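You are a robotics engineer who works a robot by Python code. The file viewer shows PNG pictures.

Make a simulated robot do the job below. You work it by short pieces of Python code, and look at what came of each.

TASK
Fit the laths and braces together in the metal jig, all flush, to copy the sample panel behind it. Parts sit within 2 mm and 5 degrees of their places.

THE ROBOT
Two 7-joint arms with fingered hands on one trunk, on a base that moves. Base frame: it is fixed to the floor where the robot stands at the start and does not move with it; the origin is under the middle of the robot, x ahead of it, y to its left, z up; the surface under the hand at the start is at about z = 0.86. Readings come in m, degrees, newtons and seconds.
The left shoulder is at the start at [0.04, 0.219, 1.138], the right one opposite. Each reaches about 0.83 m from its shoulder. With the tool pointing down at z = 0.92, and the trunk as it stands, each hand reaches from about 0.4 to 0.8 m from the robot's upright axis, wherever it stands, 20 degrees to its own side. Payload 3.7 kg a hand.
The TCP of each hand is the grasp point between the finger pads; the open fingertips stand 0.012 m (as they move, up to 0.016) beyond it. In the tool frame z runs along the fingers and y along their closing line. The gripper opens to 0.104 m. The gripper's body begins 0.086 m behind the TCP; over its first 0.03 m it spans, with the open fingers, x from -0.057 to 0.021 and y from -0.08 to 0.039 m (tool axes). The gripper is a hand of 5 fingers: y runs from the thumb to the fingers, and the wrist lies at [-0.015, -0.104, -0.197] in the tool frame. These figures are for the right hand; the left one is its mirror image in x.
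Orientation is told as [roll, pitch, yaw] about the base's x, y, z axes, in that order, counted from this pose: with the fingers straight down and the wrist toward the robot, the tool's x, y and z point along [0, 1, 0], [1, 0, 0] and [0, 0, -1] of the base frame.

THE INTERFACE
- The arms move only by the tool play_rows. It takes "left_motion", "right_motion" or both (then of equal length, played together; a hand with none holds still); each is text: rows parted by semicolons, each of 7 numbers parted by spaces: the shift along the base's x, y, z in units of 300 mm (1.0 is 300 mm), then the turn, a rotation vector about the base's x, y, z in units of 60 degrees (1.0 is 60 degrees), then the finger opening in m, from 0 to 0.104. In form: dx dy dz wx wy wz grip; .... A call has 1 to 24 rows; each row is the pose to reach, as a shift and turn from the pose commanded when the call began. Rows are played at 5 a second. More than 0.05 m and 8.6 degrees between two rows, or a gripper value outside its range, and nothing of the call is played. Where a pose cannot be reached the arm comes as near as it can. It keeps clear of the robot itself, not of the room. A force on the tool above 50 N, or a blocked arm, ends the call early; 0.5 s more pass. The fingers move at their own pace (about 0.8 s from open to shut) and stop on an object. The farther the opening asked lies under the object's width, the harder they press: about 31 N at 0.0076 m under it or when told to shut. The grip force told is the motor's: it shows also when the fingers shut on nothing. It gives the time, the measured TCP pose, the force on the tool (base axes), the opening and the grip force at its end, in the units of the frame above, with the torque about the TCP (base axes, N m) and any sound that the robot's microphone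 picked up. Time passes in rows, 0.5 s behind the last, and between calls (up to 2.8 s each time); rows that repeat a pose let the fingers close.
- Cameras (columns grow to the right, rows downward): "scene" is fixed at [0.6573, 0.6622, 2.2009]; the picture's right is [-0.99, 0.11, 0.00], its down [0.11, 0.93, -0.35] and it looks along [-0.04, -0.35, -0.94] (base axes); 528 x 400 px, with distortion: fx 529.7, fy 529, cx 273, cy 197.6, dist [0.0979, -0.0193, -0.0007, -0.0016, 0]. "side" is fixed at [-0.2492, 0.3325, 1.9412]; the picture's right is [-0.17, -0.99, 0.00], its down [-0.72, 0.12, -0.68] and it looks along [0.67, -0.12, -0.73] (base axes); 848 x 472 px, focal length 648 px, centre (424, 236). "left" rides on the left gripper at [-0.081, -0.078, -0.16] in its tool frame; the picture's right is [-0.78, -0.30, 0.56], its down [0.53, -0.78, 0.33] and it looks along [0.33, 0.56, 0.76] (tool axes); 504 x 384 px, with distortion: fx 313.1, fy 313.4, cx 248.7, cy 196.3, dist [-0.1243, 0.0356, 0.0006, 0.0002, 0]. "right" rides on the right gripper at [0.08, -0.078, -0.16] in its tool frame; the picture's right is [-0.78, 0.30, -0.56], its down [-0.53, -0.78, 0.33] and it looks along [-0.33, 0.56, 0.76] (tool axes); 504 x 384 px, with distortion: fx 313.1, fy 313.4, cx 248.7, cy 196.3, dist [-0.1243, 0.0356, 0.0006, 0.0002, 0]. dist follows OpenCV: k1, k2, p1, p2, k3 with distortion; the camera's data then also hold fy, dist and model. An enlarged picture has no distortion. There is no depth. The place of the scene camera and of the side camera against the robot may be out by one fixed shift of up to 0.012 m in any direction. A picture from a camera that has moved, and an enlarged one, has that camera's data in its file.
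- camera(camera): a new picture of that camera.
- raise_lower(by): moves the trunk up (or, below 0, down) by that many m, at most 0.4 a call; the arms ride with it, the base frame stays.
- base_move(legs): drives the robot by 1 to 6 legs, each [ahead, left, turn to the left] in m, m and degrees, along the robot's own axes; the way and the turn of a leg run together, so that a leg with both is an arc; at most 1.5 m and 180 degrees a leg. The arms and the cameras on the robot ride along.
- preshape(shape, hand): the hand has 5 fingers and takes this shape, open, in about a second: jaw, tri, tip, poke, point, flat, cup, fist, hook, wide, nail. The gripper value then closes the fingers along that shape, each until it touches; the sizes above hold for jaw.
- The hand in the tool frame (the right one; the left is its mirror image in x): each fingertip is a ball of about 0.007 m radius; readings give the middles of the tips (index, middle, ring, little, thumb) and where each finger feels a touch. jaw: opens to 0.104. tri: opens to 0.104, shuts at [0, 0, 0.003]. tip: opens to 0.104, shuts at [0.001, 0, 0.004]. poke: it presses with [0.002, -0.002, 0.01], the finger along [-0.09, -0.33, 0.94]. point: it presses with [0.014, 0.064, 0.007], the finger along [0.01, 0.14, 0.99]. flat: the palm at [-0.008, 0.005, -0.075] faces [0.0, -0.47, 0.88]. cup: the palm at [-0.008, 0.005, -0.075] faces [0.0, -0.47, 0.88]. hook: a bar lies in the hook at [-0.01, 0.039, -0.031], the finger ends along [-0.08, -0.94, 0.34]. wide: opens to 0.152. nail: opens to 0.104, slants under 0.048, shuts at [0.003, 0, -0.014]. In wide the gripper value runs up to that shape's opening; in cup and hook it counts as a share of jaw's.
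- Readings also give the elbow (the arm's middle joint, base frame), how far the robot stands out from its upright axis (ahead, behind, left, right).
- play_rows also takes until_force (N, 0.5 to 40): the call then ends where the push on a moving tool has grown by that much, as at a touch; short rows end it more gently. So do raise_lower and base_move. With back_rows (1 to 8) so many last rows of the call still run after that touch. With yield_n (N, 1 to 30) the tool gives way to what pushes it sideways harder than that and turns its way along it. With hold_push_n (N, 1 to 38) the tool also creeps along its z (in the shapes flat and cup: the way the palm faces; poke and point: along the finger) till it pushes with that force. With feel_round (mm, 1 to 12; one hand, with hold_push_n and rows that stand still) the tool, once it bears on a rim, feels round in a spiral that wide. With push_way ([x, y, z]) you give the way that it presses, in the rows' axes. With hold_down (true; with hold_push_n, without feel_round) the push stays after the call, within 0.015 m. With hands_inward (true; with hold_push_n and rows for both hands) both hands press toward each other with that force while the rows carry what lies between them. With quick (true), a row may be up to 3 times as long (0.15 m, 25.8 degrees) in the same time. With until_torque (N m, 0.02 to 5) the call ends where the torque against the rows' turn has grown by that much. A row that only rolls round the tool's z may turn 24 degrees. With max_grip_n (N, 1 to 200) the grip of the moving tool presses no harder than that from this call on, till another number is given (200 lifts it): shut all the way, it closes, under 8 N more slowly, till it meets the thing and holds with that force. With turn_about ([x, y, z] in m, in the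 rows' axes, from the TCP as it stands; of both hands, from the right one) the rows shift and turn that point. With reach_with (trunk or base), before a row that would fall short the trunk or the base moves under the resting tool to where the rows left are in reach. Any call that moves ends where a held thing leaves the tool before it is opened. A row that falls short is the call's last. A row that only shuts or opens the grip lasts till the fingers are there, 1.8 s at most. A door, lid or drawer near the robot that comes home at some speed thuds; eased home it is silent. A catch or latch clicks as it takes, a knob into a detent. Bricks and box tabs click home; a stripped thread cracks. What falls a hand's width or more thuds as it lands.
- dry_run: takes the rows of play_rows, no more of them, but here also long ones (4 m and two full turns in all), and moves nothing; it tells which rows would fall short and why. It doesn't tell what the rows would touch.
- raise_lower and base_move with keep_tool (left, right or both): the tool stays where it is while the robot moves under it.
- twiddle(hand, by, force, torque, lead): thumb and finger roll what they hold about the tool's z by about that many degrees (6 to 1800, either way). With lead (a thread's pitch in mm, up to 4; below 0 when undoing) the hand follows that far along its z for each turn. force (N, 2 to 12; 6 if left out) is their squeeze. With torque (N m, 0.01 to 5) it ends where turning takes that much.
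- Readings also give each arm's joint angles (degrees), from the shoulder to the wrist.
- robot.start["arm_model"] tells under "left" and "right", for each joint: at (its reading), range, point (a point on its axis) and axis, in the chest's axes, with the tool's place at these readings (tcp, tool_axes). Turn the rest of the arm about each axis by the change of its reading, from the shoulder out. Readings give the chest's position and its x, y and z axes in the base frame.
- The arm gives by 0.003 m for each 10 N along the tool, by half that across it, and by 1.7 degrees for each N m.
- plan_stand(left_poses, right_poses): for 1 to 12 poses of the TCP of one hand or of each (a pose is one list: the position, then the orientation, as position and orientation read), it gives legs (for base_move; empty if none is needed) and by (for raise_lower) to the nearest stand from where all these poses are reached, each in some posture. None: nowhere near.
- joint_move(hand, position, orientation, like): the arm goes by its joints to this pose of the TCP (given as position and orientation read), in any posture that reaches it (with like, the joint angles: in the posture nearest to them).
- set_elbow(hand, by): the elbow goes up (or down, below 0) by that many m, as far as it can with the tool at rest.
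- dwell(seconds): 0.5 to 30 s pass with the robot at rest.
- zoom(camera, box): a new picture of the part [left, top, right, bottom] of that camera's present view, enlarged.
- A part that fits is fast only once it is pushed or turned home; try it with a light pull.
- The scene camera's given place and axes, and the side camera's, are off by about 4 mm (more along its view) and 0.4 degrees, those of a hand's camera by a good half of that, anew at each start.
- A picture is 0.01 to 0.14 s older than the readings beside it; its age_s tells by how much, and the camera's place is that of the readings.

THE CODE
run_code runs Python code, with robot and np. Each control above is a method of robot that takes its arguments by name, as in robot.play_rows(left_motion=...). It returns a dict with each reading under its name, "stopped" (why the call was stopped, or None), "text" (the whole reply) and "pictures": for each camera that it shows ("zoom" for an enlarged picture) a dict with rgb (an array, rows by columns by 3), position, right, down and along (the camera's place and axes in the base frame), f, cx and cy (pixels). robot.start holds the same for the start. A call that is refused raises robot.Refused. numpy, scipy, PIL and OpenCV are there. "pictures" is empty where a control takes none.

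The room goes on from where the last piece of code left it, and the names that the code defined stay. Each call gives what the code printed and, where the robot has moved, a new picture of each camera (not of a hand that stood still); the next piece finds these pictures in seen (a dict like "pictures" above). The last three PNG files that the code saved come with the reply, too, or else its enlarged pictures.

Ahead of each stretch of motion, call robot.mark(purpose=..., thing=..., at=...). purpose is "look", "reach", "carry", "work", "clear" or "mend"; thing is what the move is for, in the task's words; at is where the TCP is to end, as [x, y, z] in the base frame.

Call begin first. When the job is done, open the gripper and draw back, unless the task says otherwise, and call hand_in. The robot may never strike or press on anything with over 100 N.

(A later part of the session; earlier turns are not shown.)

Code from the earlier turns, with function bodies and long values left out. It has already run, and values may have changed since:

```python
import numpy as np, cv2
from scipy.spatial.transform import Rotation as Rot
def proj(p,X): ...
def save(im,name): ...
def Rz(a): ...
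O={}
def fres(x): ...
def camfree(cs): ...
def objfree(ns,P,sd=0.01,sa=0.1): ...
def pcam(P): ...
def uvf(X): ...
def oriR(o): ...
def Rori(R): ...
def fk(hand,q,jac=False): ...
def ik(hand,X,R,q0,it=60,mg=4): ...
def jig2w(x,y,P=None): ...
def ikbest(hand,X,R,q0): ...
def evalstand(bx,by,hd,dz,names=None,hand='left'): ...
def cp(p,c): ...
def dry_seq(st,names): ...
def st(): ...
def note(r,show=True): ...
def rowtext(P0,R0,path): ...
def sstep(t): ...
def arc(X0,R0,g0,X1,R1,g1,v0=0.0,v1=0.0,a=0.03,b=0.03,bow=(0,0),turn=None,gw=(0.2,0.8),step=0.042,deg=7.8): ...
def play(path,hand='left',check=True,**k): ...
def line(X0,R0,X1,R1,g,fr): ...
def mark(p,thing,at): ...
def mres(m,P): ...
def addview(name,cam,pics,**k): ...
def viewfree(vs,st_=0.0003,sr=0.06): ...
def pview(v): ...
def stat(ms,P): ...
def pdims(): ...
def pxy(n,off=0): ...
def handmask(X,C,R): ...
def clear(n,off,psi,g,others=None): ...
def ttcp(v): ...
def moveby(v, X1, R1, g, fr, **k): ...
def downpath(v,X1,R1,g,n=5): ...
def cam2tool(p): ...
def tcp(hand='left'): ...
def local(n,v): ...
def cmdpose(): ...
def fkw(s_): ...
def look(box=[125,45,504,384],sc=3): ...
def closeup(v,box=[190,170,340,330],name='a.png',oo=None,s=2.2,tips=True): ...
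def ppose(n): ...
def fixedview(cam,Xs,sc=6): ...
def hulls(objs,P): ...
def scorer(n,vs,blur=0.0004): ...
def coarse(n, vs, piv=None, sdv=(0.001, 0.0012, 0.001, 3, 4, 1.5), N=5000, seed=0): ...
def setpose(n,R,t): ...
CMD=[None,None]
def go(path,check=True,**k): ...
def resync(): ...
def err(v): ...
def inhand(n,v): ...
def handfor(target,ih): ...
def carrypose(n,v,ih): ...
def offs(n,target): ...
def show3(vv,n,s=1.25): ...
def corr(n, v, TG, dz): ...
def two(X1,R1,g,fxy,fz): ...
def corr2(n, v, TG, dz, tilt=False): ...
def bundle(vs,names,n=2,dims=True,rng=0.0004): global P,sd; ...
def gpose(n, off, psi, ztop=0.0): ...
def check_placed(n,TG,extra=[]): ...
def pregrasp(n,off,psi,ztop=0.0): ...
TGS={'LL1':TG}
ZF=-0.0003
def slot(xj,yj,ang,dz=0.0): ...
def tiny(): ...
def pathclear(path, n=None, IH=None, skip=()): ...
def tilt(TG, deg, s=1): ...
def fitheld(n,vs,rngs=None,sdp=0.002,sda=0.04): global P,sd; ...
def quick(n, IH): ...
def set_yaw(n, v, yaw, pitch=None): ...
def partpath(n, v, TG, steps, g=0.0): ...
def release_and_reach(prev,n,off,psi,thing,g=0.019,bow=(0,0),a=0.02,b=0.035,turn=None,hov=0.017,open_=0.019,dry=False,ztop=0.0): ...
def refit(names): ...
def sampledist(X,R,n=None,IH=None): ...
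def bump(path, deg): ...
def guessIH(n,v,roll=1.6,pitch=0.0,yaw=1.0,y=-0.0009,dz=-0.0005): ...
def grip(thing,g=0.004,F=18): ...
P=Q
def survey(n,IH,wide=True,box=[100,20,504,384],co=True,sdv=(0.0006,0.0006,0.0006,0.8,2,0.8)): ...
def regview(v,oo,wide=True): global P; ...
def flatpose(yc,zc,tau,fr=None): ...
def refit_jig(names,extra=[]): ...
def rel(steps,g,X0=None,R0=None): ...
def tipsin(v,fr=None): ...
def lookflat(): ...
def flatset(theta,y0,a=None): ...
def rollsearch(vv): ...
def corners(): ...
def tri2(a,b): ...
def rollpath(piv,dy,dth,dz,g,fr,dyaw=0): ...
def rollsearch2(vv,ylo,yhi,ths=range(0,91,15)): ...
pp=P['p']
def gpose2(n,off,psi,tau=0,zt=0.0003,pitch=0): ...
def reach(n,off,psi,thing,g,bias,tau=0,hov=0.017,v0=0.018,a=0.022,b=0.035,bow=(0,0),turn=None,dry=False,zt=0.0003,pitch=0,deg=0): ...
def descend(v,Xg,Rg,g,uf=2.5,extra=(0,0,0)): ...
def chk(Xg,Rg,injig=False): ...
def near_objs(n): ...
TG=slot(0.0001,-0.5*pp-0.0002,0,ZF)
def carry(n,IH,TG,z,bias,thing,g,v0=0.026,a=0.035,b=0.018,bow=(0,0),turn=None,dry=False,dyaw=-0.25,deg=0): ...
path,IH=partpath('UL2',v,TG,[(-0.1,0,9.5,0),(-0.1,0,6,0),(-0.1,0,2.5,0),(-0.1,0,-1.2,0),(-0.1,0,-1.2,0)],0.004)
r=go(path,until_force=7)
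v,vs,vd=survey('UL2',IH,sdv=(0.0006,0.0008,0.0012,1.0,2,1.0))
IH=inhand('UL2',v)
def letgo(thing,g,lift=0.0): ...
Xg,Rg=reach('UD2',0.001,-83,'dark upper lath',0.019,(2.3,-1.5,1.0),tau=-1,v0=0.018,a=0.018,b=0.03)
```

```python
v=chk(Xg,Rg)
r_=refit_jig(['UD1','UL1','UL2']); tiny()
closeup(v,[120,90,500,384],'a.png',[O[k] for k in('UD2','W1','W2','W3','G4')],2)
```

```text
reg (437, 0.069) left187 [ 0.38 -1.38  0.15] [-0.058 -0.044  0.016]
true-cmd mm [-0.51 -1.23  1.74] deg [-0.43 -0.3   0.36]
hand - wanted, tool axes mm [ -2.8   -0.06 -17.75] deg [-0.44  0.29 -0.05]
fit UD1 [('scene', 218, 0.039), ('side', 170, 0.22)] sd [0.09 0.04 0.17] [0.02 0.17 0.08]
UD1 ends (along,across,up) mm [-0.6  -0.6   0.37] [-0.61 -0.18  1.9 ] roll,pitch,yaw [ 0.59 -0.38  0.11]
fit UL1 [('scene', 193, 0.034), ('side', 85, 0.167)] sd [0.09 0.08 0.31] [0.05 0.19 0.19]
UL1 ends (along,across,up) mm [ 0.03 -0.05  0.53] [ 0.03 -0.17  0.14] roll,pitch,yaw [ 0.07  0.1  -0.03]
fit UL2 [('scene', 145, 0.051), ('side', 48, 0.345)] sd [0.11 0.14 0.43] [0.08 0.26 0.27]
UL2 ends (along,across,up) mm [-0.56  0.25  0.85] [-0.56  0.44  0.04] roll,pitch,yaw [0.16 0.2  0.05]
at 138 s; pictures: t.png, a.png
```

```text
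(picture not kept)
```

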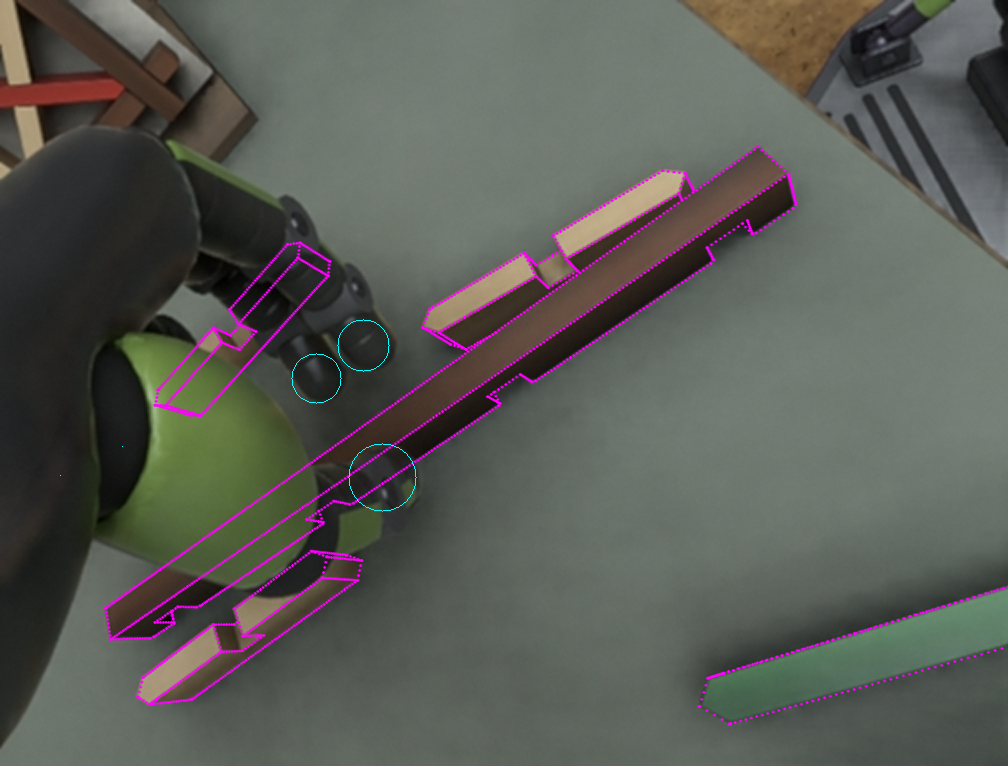

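```python
def zoomat(cam,X,half):
    p=seen[cam] if cam in seen else robot.camera(camera=cam)['pictures'][cam]
    p=robot.camera(camera=cam)['pictures'][cam]; uv=proj(p,np.array(X)); H_,W_=p['rgb'].shape[:2]; hw=half; hh=half*H_/W_
    return robot.zoom(camera=cam,box=[int(uv[0]-hw),int(uv[1]-hh),int(uv[0]+hw),int(uv[1]+hh)])['pictures']['zoom']
zt_=P['z0']+P['jt']+0.017
a_=zoomat('side',[*jig2w(0.085,0.085),zt_],36); b_=zoomat('scene',[*jig2w(0.085,0.09),zt_],30)
save(a_['rgb'],'a.png'); save(cv2.resize(b_['rgb'],None,fx=1.6,fy=1.6,interpolation=cv2.INTER_CUBIC),'b.png')
```

```text
at 138 s; pictures: a.png, b.png
```

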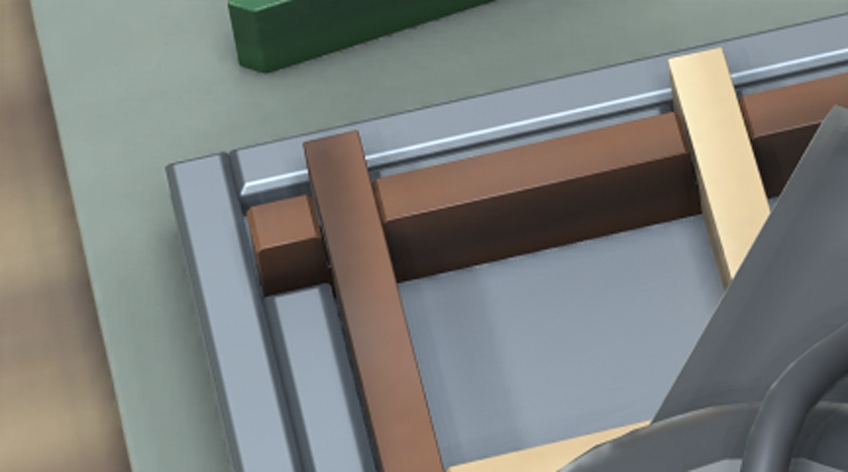

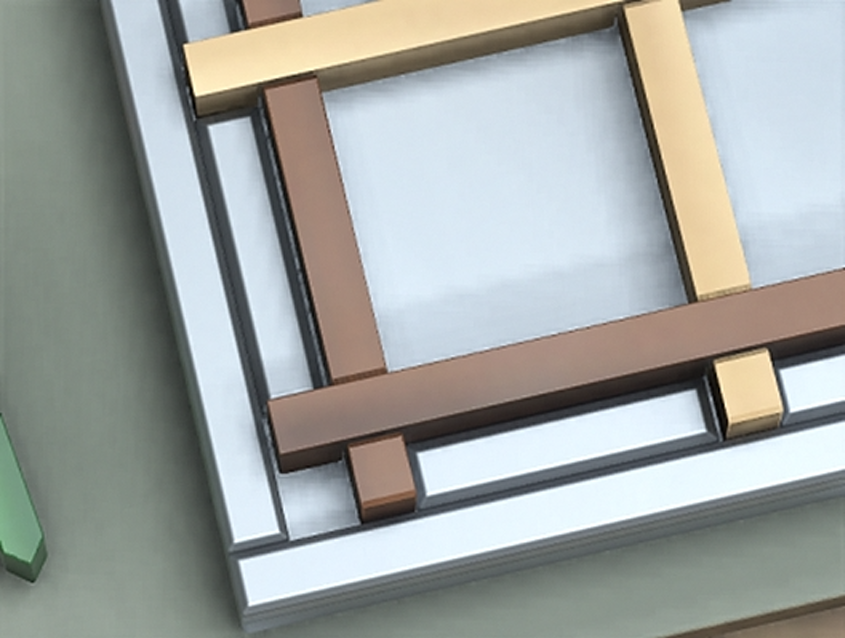

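```python
for n_ in ['UL1','UD1','UL2']:
    P[n_+'.z']=-0.0002; P[n_+'.rx']=0; P[n_+'.ry']=0
descend(v,Xg,Rg,0.019,extra=(0,0.6,0));
```

```text
t 139.5 stop None pos [0.5563, 0.0404, 0.8907] [0.2, -1.0, -87.9] F [0.1, -0.5, -0.5] w 0.019 grip 0.0 q [64.8, 77.9, -69.8, 107.7, 113.4, -62.0, -54.1] chest [0.0999, -0.1559, 1.1322]
at 140 s; pictures: scene, left, side
```

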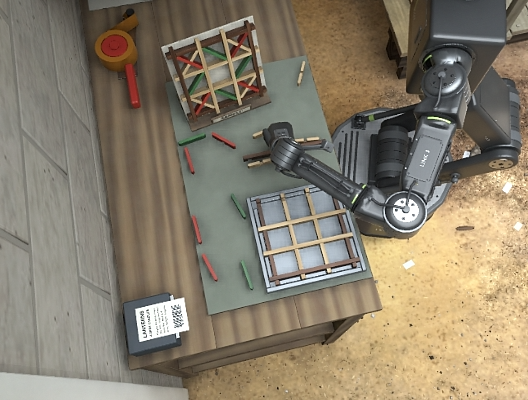

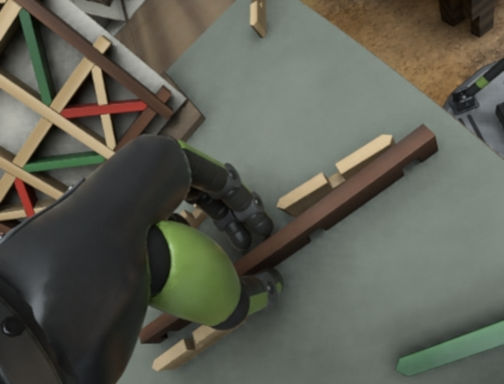

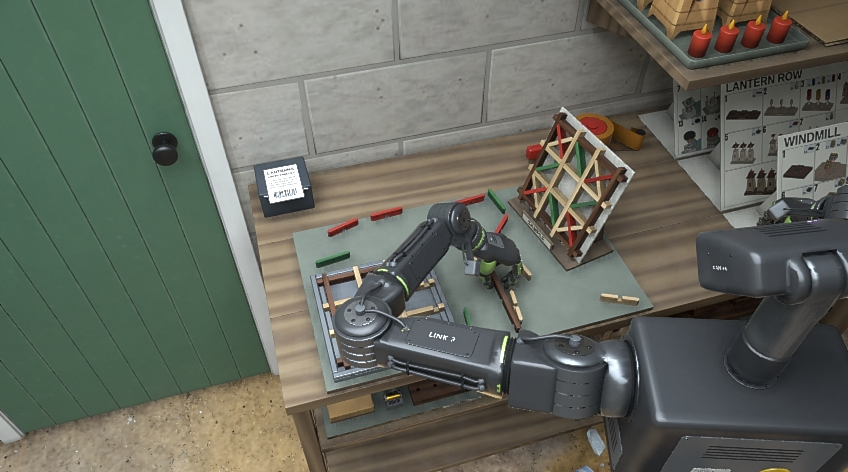

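```python
v=chk(Xg,Rg)
```

```text
reg (371, 0.045) left190 [ 0.21 -1.65  0.05] [0.016 0.008 0.01 ]
true-cmd mm [ 1.08 -2.04  1.02] deg [-0.39 -0.46  0.34]
hand - wanted, tool axes mm [1.58 0.26 0.73] deg [0.03 0.16 0.02]
at 140 s; pictures: t.png
```

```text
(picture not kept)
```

```python
grip('dark upper lath',0.004,26)
```

```text
t 140.6 stop None pos [0.5562, 0.0403, 0.8908] [0.2, -1.0, -87.9] F [-0.5, -0.5, 1.2] w 0.0093 grip 23.6 q [64.8, 77.9, -69.8, 107.8, 113.4, -62.0, -54.1] chest [0.0999, -0.1559, 1.1322]
   | left_mean force: [0.02, 0.15, 0.26]
   | left_touch: [[-0.0083, 0.0068, 0.0034], [0.007, 0.006, 0.0034], -, -, [-0.0001, -0.004, 0.0026]]
   | right_mean force: [0.06, -0.22, 0.19]
at 141 s; pictures: scene, left, side
```

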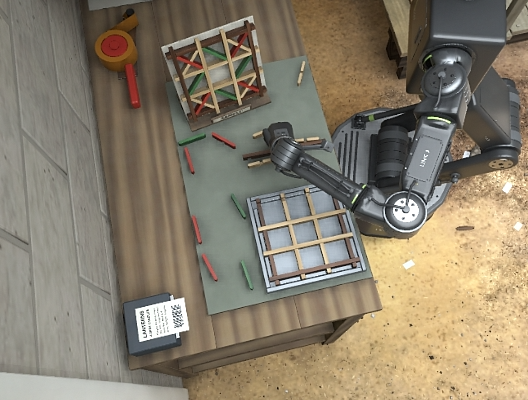

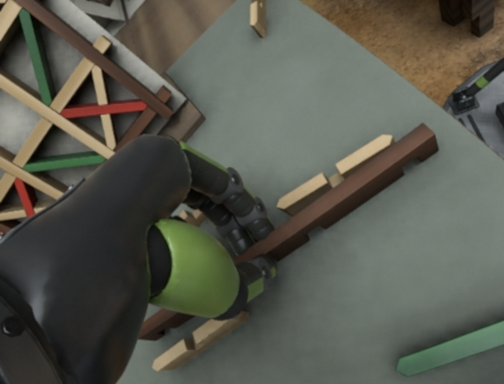

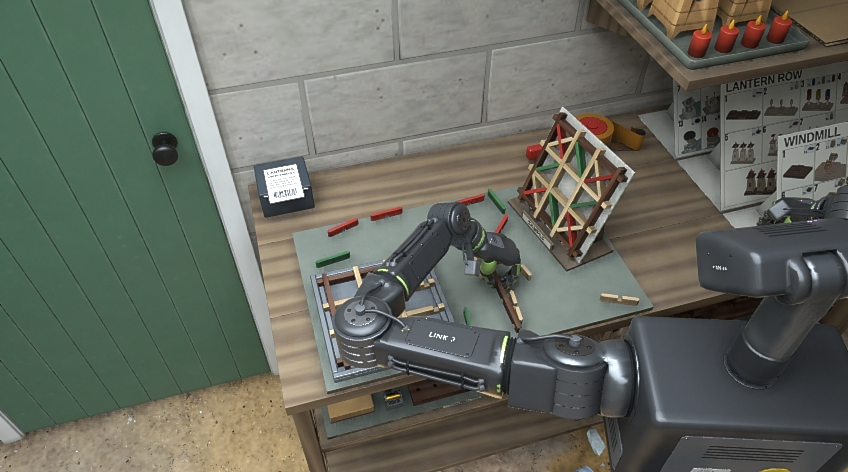

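```python
IH=guessIH('UD2',v,roll=2.5,yaw=-2)
v,vs,vd=survey('UD2',IH,sdv=(0.0006,0.0008,0.0008,2,4,0.8)); IH=inhand('UD2',v); print(np.round(IH[0],3),IH[1]*1000); tiny()
closeup(v,[120,110,480,384],'a.png',[O[k] for k in('UD2','W1','W2','W3')],2)
```

```text
reg (237, 0.047) left191 [ 0.27 -1.68  0.01] [0.007 0.025 0.008]
true-cmd mm [ 1.07 -2.07  1.09] deg [-0.4  -0.46  0.34]
fit UD2 [('left', 204, 0.08), ('scene', 229, 0.149), ('side', 220, 0.107)] sd [0.05 0.05 0.11] [0.03 0.19 0.06]
pred [554.91  39.09 -11.59   4.07   1.52  -0.12] fit [554.96  38.44 -11.19   6.02   3.    -0.49] in hand (array([-2.61,  0.48, -1.3 ]), array([-3.93, -0.4 ,  4.  ]))
[[ 0.998 -0.069 -0.002]
 [-0.069 -0.995  0.07 ]
 [-0.007 -0.069 -0.998]] [-2.5688 -0.7383 16.0894]
at 141 s; pictures: t.png, a.png
```

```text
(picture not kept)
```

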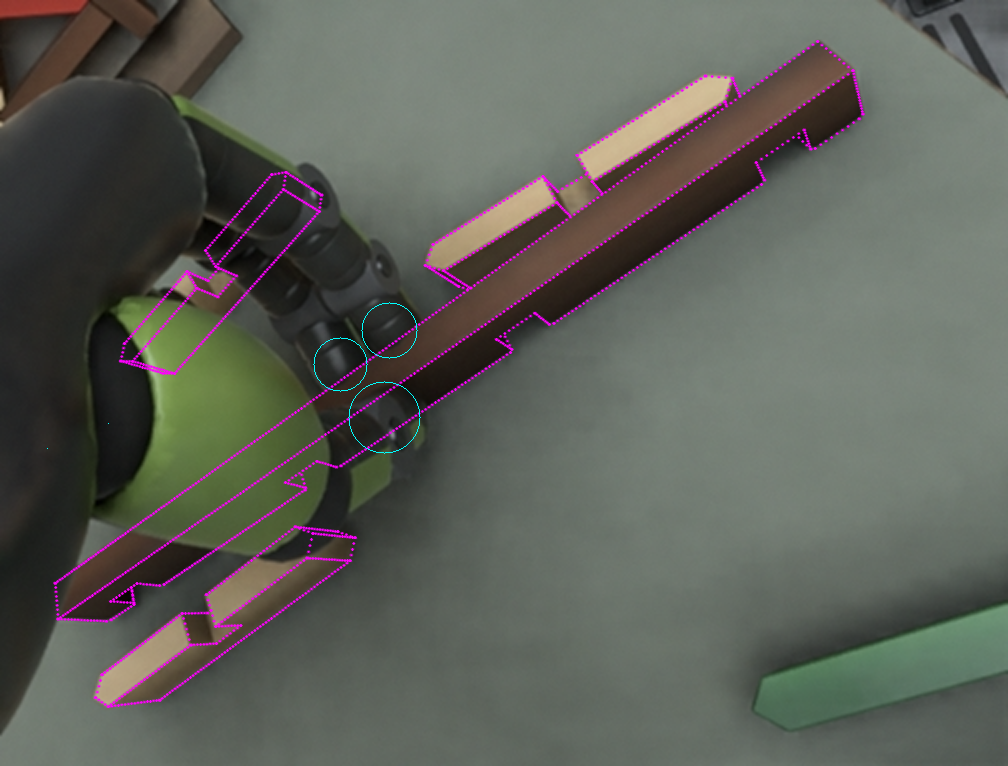

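```python
TG=slot(0.0,-1.5*pp-0.0001,0,ZF); TGS['UD2']=TG
def carry(n,IH,TG,z,bias,thing,g,v0=0.026,a=0.035,b=0.018,bow=(0,0),turn=None,dry=False,dyaw=-0.25,deg=0,pre=None):
    Xh,Rh=handfor((TG[0],TG[1]+[0,0,z]),IH); X1=Xh-np.array(bias)/1000; R1=Rz(np.radians(dyaw))@Rh
    X0,R0=CMD; first=[]
    if pre is not None:
        X0=X0+np.array(pre[:3])/1000; R0=Rz(np.radians(pre[3] if len(pre)>3 else 0))@R0; first=[(X0,R0,g)]
    path=arc(X0,R0,g,X1,R1,g,v0=v0,v1=0.002,a=a,b=b,bow=bow,turn=turn)
    if deg: path=bump(path,deg)
    path=first+path
    print(len(path),'rows'); pathclear(path,n,IH)
    if dry:
        for X,R,g_ in path: print(np.round(X,4),np.round(Rori(R),1))
        print(robot.dry_run(left_motion=rowtext(*CMD,path[:24]))['text'][:400]); return path
    mark('carry',thing,handfor(TG,IH)[0]); go(path); O[n]['injig']=True
carry('UD2',IH,TG,0.0225,(2.0,-3.0,1.2),'dark upper lath',0.004,v0=0.024,a=0.03,dyaw=0.8,pre=(0,3,2.5,-0.8))
```

```text
9 rows
clear :99 :99 :99 W1:19 :99 G4:30 LD1:15 LD1:10 LD1:3
t 143.5 stop None pos [0.5446, 0.1868, 0.9237] [0.0, -4.0, -86.4] F [-0.2, 0.4, -0.3] w 0.0082 grip 17.1 q [61.9, 93.1, -67.2, 93.8, 131.7, -74.5, -80.1] chest [0.1008, -0.1542, 1.1325]
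   | left_touch: [[-0.009, 0.0059, 0.0033], [0.0096, 0.0064, 0.0026], -, -, [0.0005, -0.0038, 0.0036]]
at 144 s; pictures: scene, left, side
```

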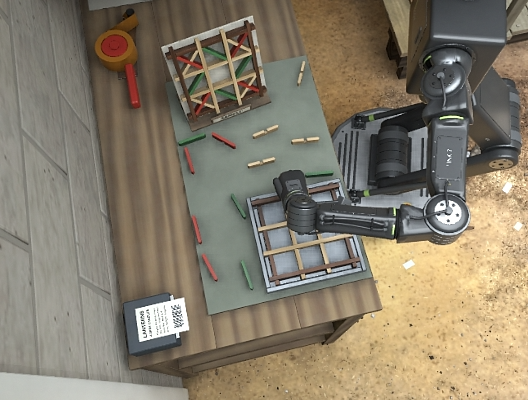

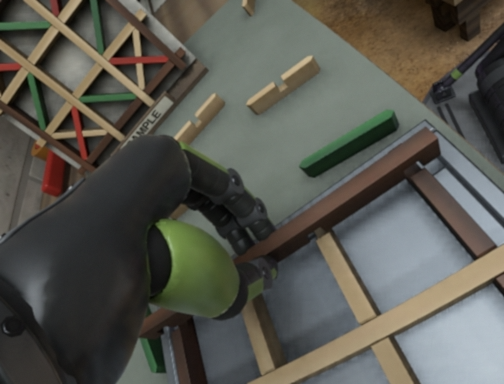

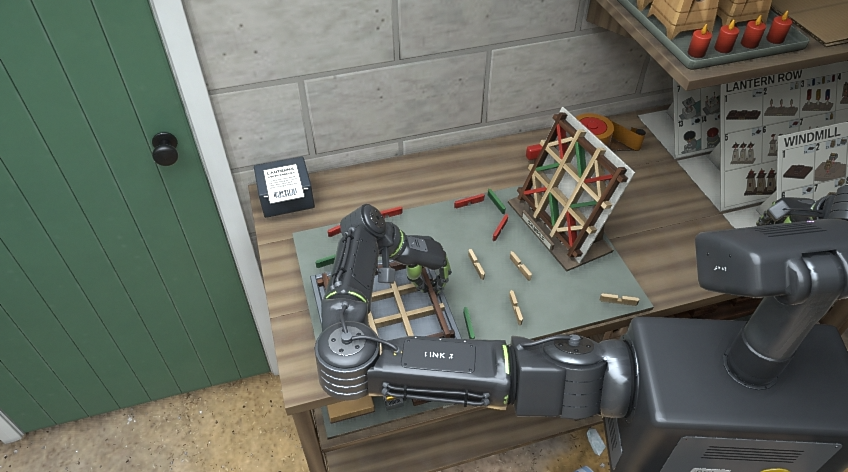

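```python
v,vs,vd=survey('UD2',IH,sdv=(0.0006,0.0008,0.0008,1.5,2,1.5)); IH=inhand('UD2',v); offs('UD2',TG); tiny()
```

```text
reg (317, 0.085) left194 [ 0.58 -1.78  0.33] [ 0.01   0.155 -0.074]
true-cmd mm [ 3.34 -2.1   0.05] deg [-0.21  0.07 -0.01]
fit UD2 [('left', 203, 0.029), ('scene', 246, 0.095), ('side', 232, 0.059)] sd [0.05 0.04 0.1 ] [0.02 0.16 0.06]
pred [544.46 184.96  20.76   7.39  -0.2    0.1 ] fit [544.35 185.41  20.68   6.54  -0.47  -0.42] in hand (array([-2.85, -0.05, -1.26]), array([-3.05, -0.86,  3.76]))
UD2 ends (along,across,up) mm [ 1.36  1.21 20.43] [ 1.35  0.99 22.14] roll,pitch,yaw [-0.47 -0.42 -0.06]
at 144 s; pictures: t.png
```

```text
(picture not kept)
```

```python
path,IH=partpath('UD2',v,TG,[(-0.3,0,20,0),(-0.3,0,17.5,0),(-0.2,0,14,0),(-0.1,0,11,0),(-0.1,0,11,0)],0.004)
r=go(path,until_force=3)
if r['stopped']: resync()
```

```text
t 144.7 stop None pos [0.5421, 0.1859, 0.9136] [0.0, -3.7, -86.3] F [-0.6, -0.9, 0.0] w 0.0083 grip 17.1 q [61.0, 93.4, -68.0, 94.7, 131.5, -72.9, -80.7] chest [0.1008, -0.1544, 1.1325]
   | left_touch: [[-0.0084, 0.006, 0.0031], [0.0086, 0.0059, 0.0033], -, -, [0.0004, -0.0042, 0.0018]]
at 145 s; pictures: scene, left, side
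```

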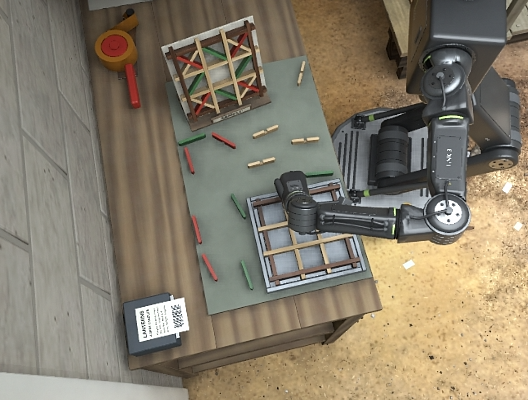

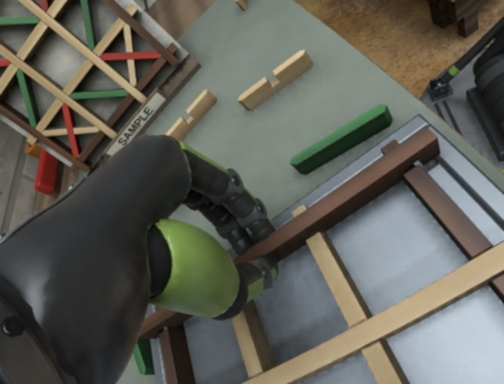

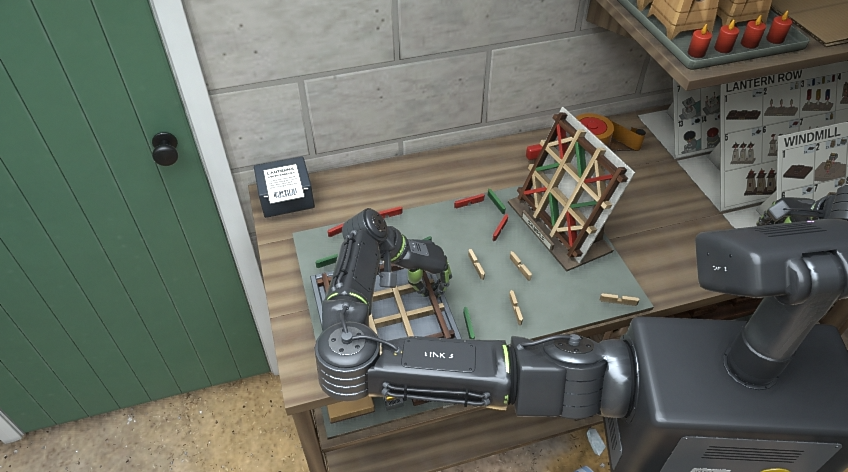

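```python
v,vs,vd=survey('UD2',IH,sdv=(0.0006,0.0008,0.0008,1.5,2,1.5)); IH=inhand('UD2',v); offs('UD2',TG); tiny()
```

```text
reg (322, 0.069) left197 [ 1.03 -1.59 -0.14] [-0.013  0.137 -0.056]
true-cmd mm [ 1.51 -1.65  1.18] deg [-0.13 -0.33 -0.07]
fit UD2 [('left', 181, 0.03), ('scene', 238, 0.045), ('side', 184, 0.061)] sd [0.05 0.05 0.12] [0.03 0.16 0.07]
pred [541.32 184.63  11.51   6.54   0.03  -0.41] fit [541.35 184.56  11.68   6.62  -0.48  -0.26] in hand (array([-2.79, -0.13, -1.44]), array([-3.14, -0.72,  3.23]))
UD2 ends (along,across,up) mm [-1.73  0.55 11.75] [-1.73  0.65 12.81] roll,pitch,yaw [-0.48 -0.26  0.02]
at 145 s; pictures: t.png
```

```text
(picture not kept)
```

```python
path,IH=partpath('UD2',v,TG,[(0.1,0.1,11,0),(0.1,0.1,9.5,0),(0.1,0.1,6,0),(0.1,0.1,2.5,0),(0.1,0.1,-1.2,0),(0.1,0.1,-1.2,0)],0.004)
mark('work','dark upper lath',path[-1][0])
r=go(path,until_force=7)
if r['stopped']: resync()
```

```text
t 146.1 stop None pos [0.5449, 0.1868, 0.902] [-0.5, -3.3, -86.5] F [-1.9, 0.8, 1.5] w 0.0082 grip 18.2 q [60.1, 92.1, -68.5, 93.7, 130.7, -72.1, -80.9] chest [0.0985, -0.1547, 1.1319]
   | left_touch: [[-0.0084, 0.0062, 0.0027], [0.0086, 0.0062, 0.0039], -, -, [0.0003, -0.0041, 0.0029]]
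at 146 s; pictures: scene, left, side
```

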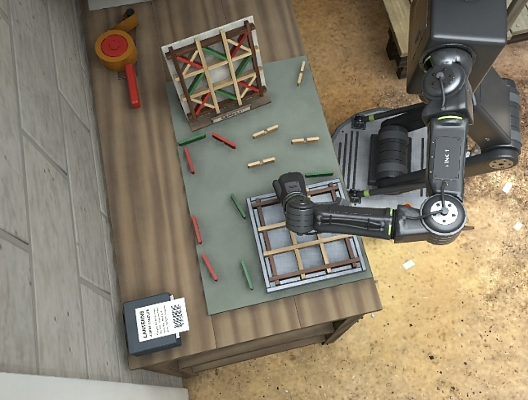

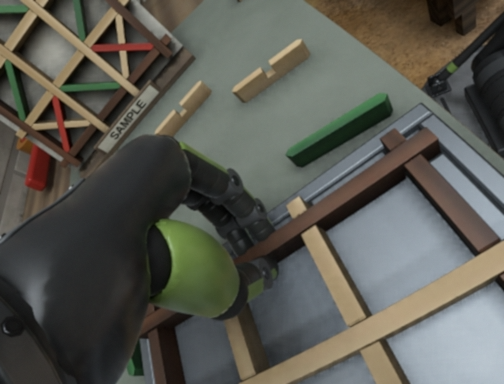

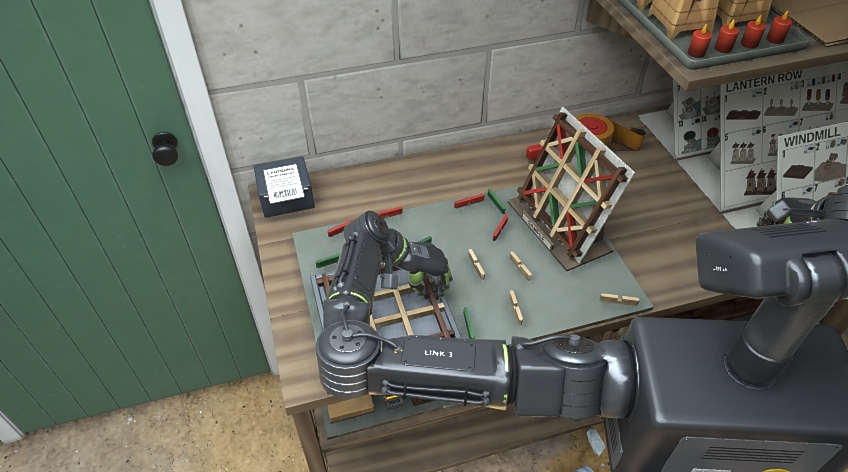

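```python
v,vs,vd=survey('UD2',IH,sdv=(0.0006,0.0008,0.0015,1.0,2,1.2)); IH=inhand('UD2',v); offs('UD2',TG); tiny()
closeup(v,[280,100,480,280],'a.png',[O['UD2']],2)
```

```text
reg (357, 0.062) left200 [ 1.2  -2.79 -0.3 ] [ 0.005  0.096 -0.079]
true-cmd mm [ 1.98 -2.47  3.03] deg [-0.26 -0.26  0.02]
fit UD2 [('left', 100, 0.032), ('scene', 154, 0.074), ('side', 102, 0.063)] sd [0.06 0.07 0.16] [0.05 0.22 0.12]
pred [543.67 183.41   0.05   6.69  -0.12   0.09] fit [543.69 183.67   0.03   6.64   0.11  -0.3 ] in hand (array([-2.87, -0.31, -1.43]), array([-3.07, -1.11,  3.48]))
UD2 ends (along,across,up) mm [ 0.5  -0.64  0.02] [ 0.49 -0.47  1.25] roll,pitch,yaw [ 0.11 -0.3   0.04]
at 146 s; pictures: t.png, a.png
```

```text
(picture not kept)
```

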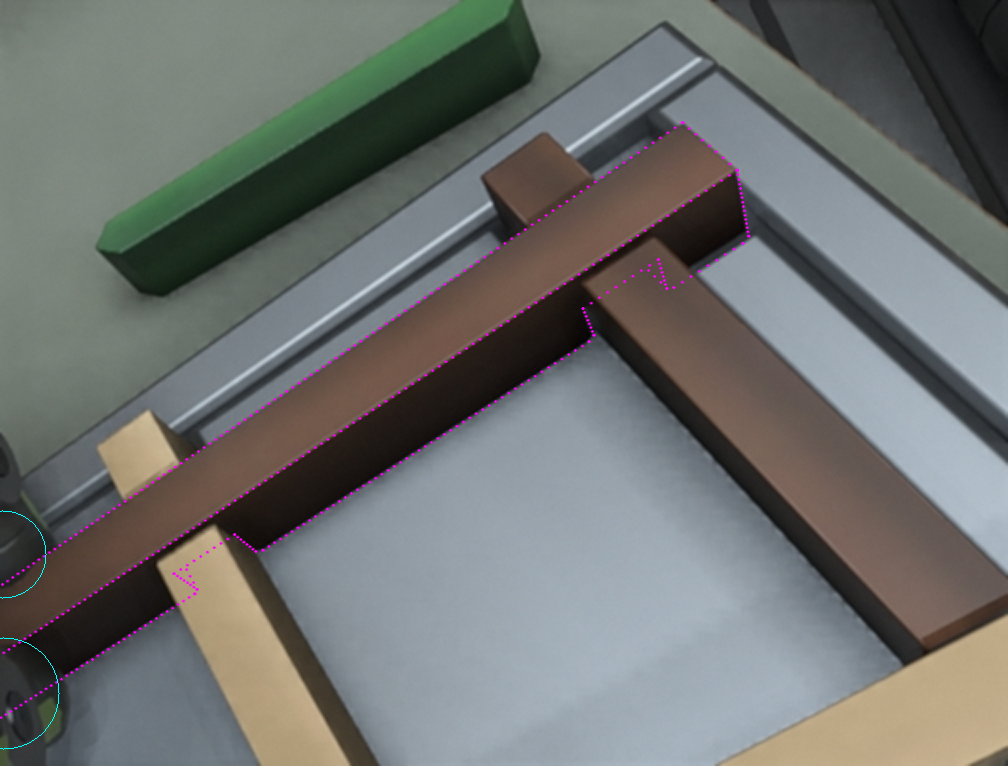

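```python
YAWG=-2.5
def cellpose(ix,iy,ang,psi,z=0.0):
    X=np.array([*jig2w(ix*pp,iy*pp),P['z0']+P['jt']+0.0174+z]); return X,oriR([0,0,psi])
def reachtest(X,R,g=0.014):
    # long rows: up, over, down
    X0,R0=CMD; w=Rot.from_matrix(R@R0.T).as_rotvec(); 
    return X0,R0,w
def drypath(poses):
    rows=rowtext(*CMD,[(X,R,0.014) for X,R in poses]); return robot.dry_run(left_motion=rows)['text'].split('\n')[0][:330]
up_=(CMD[0]+[0,0,0.03],CMD[1])
for nm_,ix,iy,psi in[('G(0,-)',0,-1,-131),('W(-,-)',-1,-1,-131),('R(+,-)',1,-1,-131),('G(0,+)',0,1,-131),('R(-,+)',-1,1,-131),('W(-,+)',-1,1,-41),('(+,-)',1,-1,-41),('(+,0)',1,0,-41),('(-,0)',-1,0,-41),('(-,-)',-1,-1,-41),('(+,+)',1,1,-41)]:
    X,R=cellpose(ix,iy,0,psi); print(nm_,psi,drypath([up_,(X+[0,0,0.03],R),(X,R)]))
for nm_,ix,iy,psi in[('(+,+)',1,1,49),('(0,+)',0,1,49),('(-,+)',-1,1,49),('(+,-)',1,-1,49)]:
    X,R=cellpose(ix,iy,0,psi); print(nm_,psi,drypath([up_,(X+[0,0,0.03],oriR([0,0,-20])),(X+[0,0,0.03],R),(X,R)]))
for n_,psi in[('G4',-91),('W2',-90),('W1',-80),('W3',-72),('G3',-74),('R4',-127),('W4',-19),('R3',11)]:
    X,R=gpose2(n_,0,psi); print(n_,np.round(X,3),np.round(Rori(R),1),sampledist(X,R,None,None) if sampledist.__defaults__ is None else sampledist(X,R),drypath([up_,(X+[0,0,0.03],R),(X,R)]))
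```

```text
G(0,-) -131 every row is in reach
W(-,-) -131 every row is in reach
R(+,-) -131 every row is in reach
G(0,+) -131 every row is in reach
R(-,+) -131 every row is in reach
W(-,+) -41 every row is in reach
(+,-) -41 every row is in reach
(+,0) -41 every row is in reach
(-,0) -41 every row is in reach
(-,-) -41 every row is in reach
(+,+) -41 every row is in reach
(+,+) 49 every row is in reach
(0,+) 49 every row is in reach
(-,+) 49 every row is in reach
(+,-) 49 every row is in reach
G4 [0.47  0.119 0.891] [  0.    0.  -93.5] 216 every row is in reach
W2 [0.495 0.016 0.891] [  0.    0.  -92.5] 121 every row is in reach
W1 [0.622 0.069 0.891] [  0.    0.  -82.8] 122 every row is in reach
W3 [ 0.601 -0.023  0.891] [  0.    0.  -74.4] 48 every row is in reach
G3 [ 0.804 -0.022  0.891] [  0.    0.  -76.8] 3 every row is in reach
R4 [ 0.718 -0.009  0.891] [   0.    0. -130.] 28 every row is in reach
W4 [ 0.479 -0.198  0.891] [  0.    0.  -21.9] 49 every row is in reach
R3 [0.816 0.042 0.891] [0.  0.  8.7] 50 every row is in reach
at 146 s; pictures: scene, side
```

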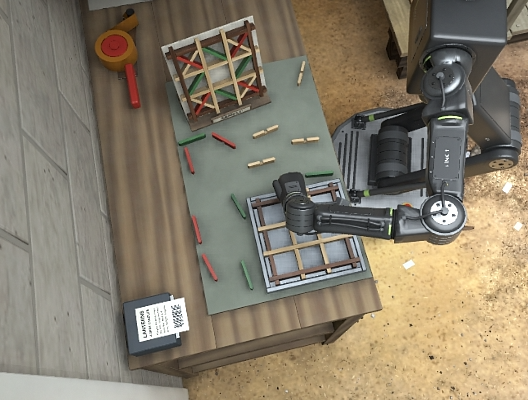

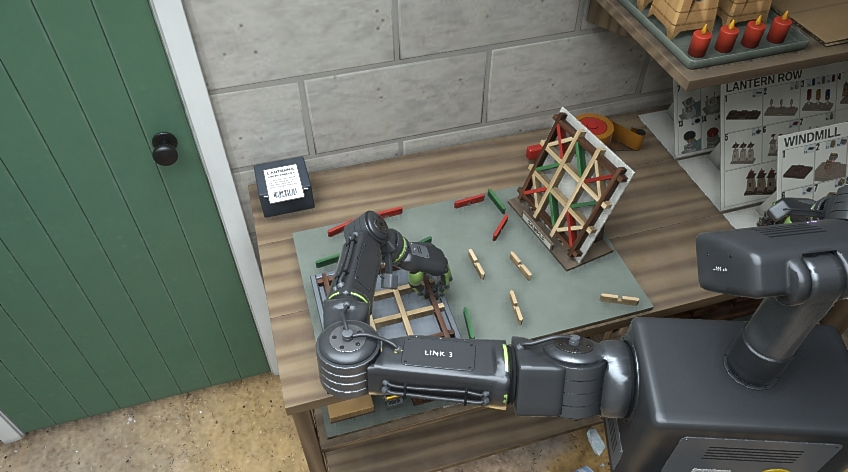

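```python
a_=robot.zoom(camera='scene',box=[140,10,290,135])['pictures']['zoom']; save(cv2.resize(a_['rgb'],None,fx=1.8,fy=1.8,interpolation=cv2.INTER_CUBIC),'a.png'); tiny()
```

```text
at 146 s; pictures: a.png, t.png
```

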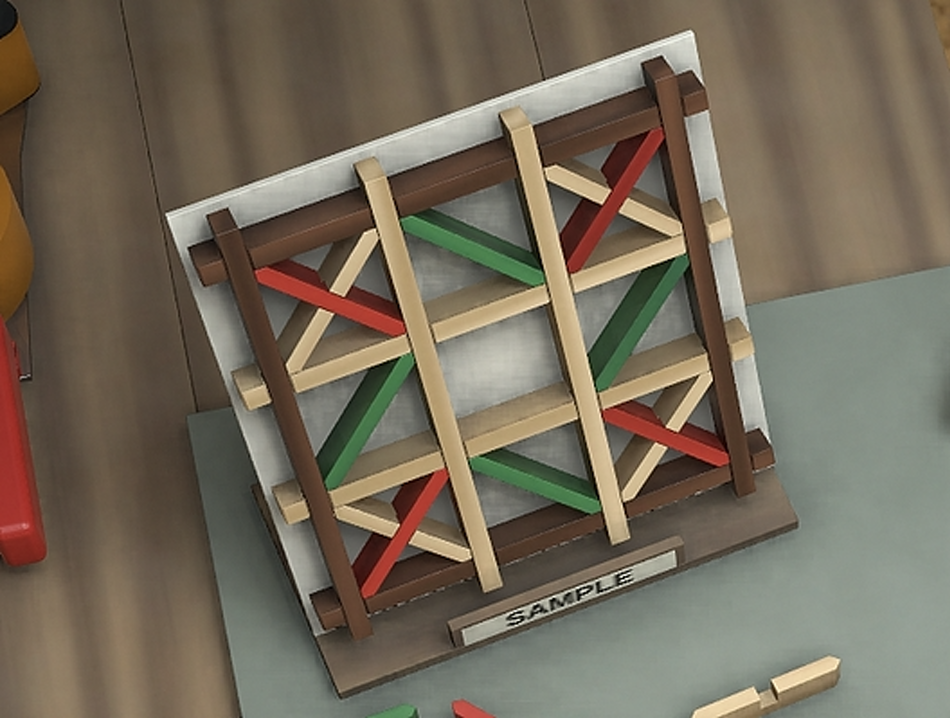

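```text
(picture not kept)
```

```python
P['UD2.z']=-0.0002;P['UD2.rx']=0;P['UD2.ry']=0
letgo('dark upper lath',0.016,0.001)
Xg,Rg=reach('G4',0.0,-91,'green brace',0.015,(1.0,-1.8,1.0),tau=3,v0=0.017,a=0.015,b=0.028,hov=0.016)
```

```text
t 146.8 stop None pos [0.5449, 0.1866, 0.9016] [-0.5, -3.3, -86.5] F [0.1, 0.3, 2.3] w 0.0134 grip 0.1 q [60.1, 92.2, -68.5, 93.9, 130.8, -71.9, -81.0] chest [0.099, -0.1547, 1.1319]
   | left_touch: [[-0.0085, 0.0134, 0.0103], [0.0126, 0.0102, 0.0118], -, -, -]
7 rows
clear jig:-2 jig:8 UD2:9 LL2:13 G4:19 G4:12 :99
t 148.6 stop None pos [0.4699, 0.1208, 0.9049] [0.4, 2.8, -93.5] F [-0.5, -0.5, 0.1] w 0.0165 grip 0.2 q [63.5, 98.5, -70.8, 119.3, 121.5, -65.9, -68.1] chest [0.1013, -0.1538, 1.1309]
at 149 s; pictures: scene, left, side
```

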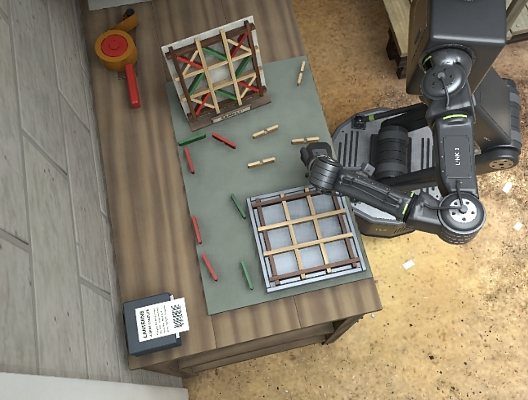

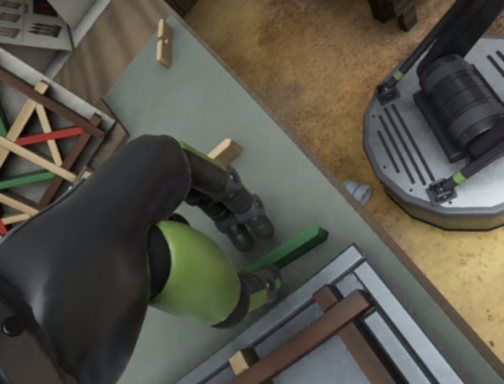

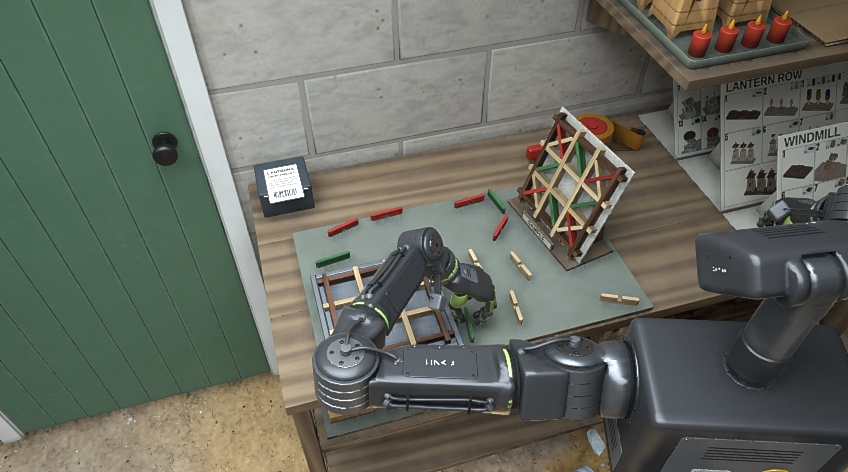

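```python
LATHS=['LD1','LL2','LL1','LD2','UL1','UD1','UL2','UD2']
r_=refit_jig(LATHS)
def flatten(names=LATHS):
    for n_ in names: P[n_+'.z']=-0.0002; P[n_+'.rx']=0; P[n_+'.ry']=0
v=chk(Xg,Rg,True)
closeup(v,[130,100,450,384],'a.png',[O[k] for k in['G4','jig']+LATHS],2)
```

```text
fit LD1 [('scene', 380, 0.106), ('side', 308, 0.085)] sd [0.07 0.04 0.07] [0.02 0.25 0.06]
LD1 ends (along,across,up) mm [-0.18 -0.28  0.23] [-0.18  0.48  0.27] roll,pitch,yaw [-0.24 -0.01  0.19]
fit LL2 [('scene', 372, 0.055), ('side', 192, 0.054)] sd [0.12 0.05 0.07] [0.02 0.41 0.06]
LL2 ends (along,across,up) mm [-0.32 -0.48 -0.02] [-0.33  0.26  0.05] roll,pitch,yaw [-0.25 -0.02  0.18]
fit LL1 [('scene', 371, 0.054), ('side', 242, 0.088)] sd [0.14 0.04 0.07] [0.02 0.44 0.05]
LL1 ends (along,across,up) mm [-0.26 -0.52 -0.38] [-0.26  0.17 -0.42] roll,pitch,yaw [-0.27  0.01  0.17]
fit LD2 [('scene', 378, 0.062), ('side', 315, 0.045)] sd [0.12 0.04 0.06] [0.02 0.39 0.06]
LD2 ends (along,across,up) mm [-0.23 -0.4  -0.02] [-0.24  0.25 -0.08] roll,pitch,yaw [-0.22  0.01  0.16]
fit UL1 [('scene', 118, 0.055), ('side', 76, 0.089)] sd [0.09 0.09 0.24] [0.04 0.29 0.15]
UL1 ends (along,across,up) mm [0.03 0.13 0.31] [0.03 0.06 0.16] roll,pitch,yaw [ 0.1   0.04 -0.02]
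fit UD1 [('scene', 101, 0.038), ('side', 106, 0.157)] sd [0.09 0.13 0.28] [0.04 0.43 0.18]
UD1 ends (along,across,up) mm [-0.74 -0.51  0.46] [-0.74 -0.6   0.44] roll,pitch,yaw [-0.36  0.   -0.02]
fit UL2 [('scene', 115, 0.062), ('side', 67, 0.07)] sd [0.1  0.1  0.26] [0.05 0.33 0.17]
UL2 ends (along,across,up) mm [-0.23  0.16  0.08] [-0.23  0.27  0.61] roll,pitch,yaw [-0.05 -0.13  0.03]
fit UD2 [('scene', 120, 0.034), ('side', 129, 0.044)] sd [0.14 0.09 0.28] [0.06 0.24 0.17]
UD2 ends (along,across,up) mm [ 0.38 -0.42  0.53] [ 0.38 -0.52  0.32] roll,pitch,yaw [ 0.02  0.05 -0.02]
reg (451, 0.071) left205 [-0.38 -1.13 -0.29] [ 0.034 -0.051 -0.037]
true-cmd mm [ 1.48 -2.16 -0.59] deg [-0.38 -0.38  0.28]
hand - wanted, tool axes mm [  0.5   -0.42 -14.41] deg [-0.36  0.41 -0.  ]
at 149 s; pictures: t.png, a.png
```

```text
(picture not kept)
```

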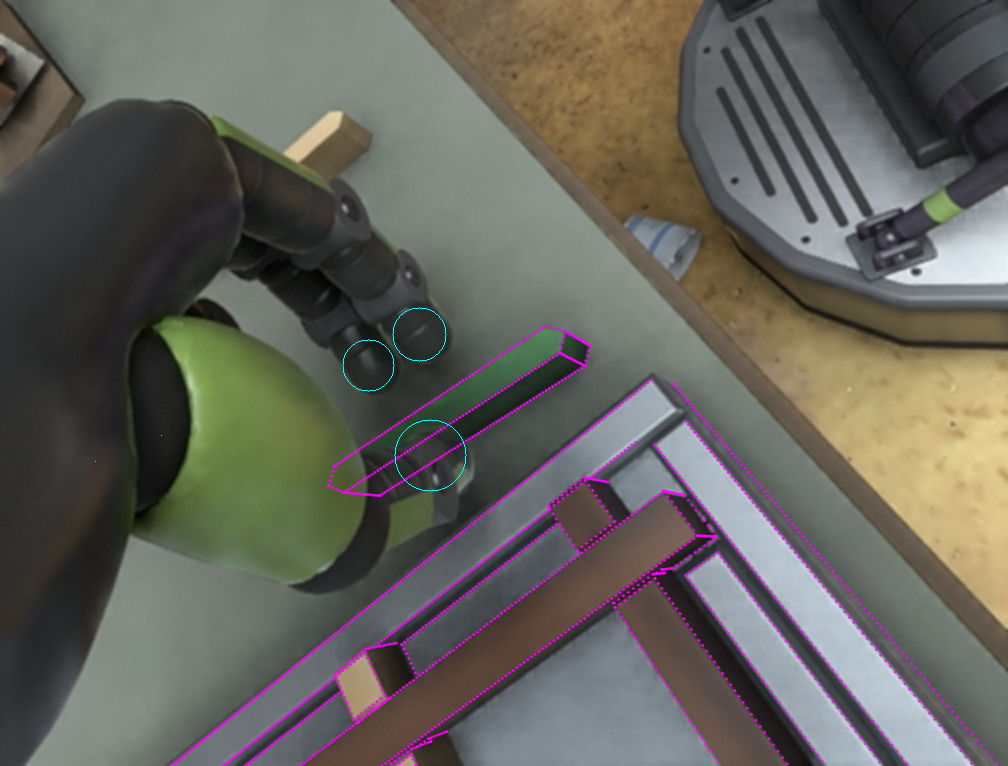

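```python
flatten()
descend(v,Xg,Rg,0.015,extra=(0,-0.3,-0.6));
```

```text
t 149.7 stop None pos [0.4688, 0.1211, 0.8914] [0.0, 3.1, -93.5] F [0.0, 0.6, 0.2] w 0.0165 grip 0.1 q [62.1, 97.7, -72.0, 118.9, 120.2, -64.4, -68.7] chest [0.1011, -0.1538, 1.1309]
at 150 s; pictures: scene, left, side
```

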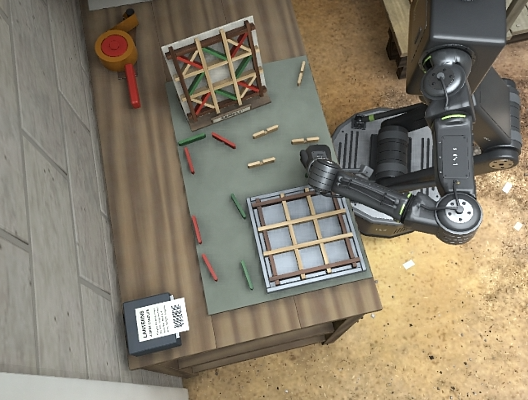

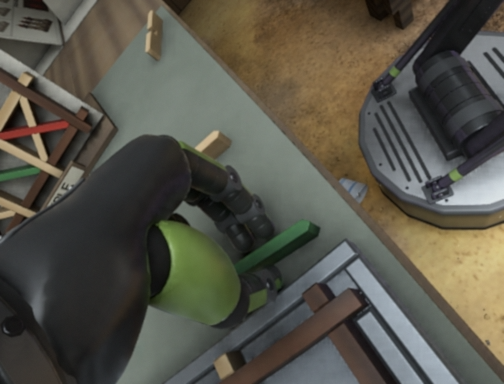

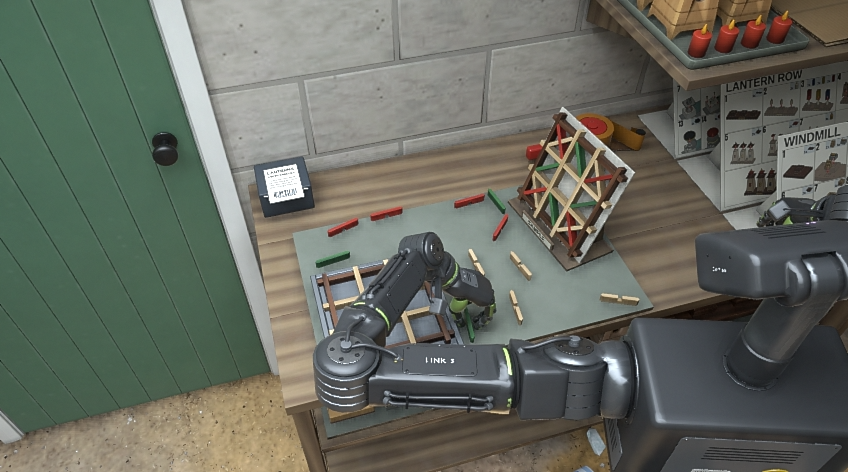

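```python
v=chk(Xg,Rg,True)
```

```text
reg (408, 0.058) left206 [ 0.47 -0.86  0.61] [-0.051 -0.018  0.056]
true-cmd mm [ 1.61 -2.13  0.27] deg [-0.28 -0.36  0.2 ]
hand - wanted, tool axes mm [ 0.15  0.24 -0.27] deg [ 0.1  -0.03  0.09]
at 150 s; pictures: t.png
```

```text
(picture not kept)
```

```python
X1=CMD[0]-[0,0,0.001]; mark('reach','green brace',X1)
go([(X1,CMD[1],0.015),(X1,CMD[1],0.015),(X1,CMD[1],0.002),(X1,CMD[1],0.002)],check=False,max_grip_n=26)
```

```text
t 151.6 stop None pos [0.4688, 0.1213, 0.8903] [0.0, 3.1, -93.4] F [-1.0, -0.5, -0.1] w 0.003 grip 25.8 q [62.0, 97.7, -72.1, 119.0, 120.1, -64.1, -68.6] chest [0.1011, -0.1538, 1.1309]
   | left_mean force: [0.19, 0.02, 0.16]
   | left_touch: [[-0.0083, 0.0044, 0.0029], [0.008, 0.0036, 0.0045], -, -, [0.0003, -0.0043, 0.0016]]
   | right_mean force: [0.13, 0.19, 0.01]
at 152 s; pictures: scene, left, side
```

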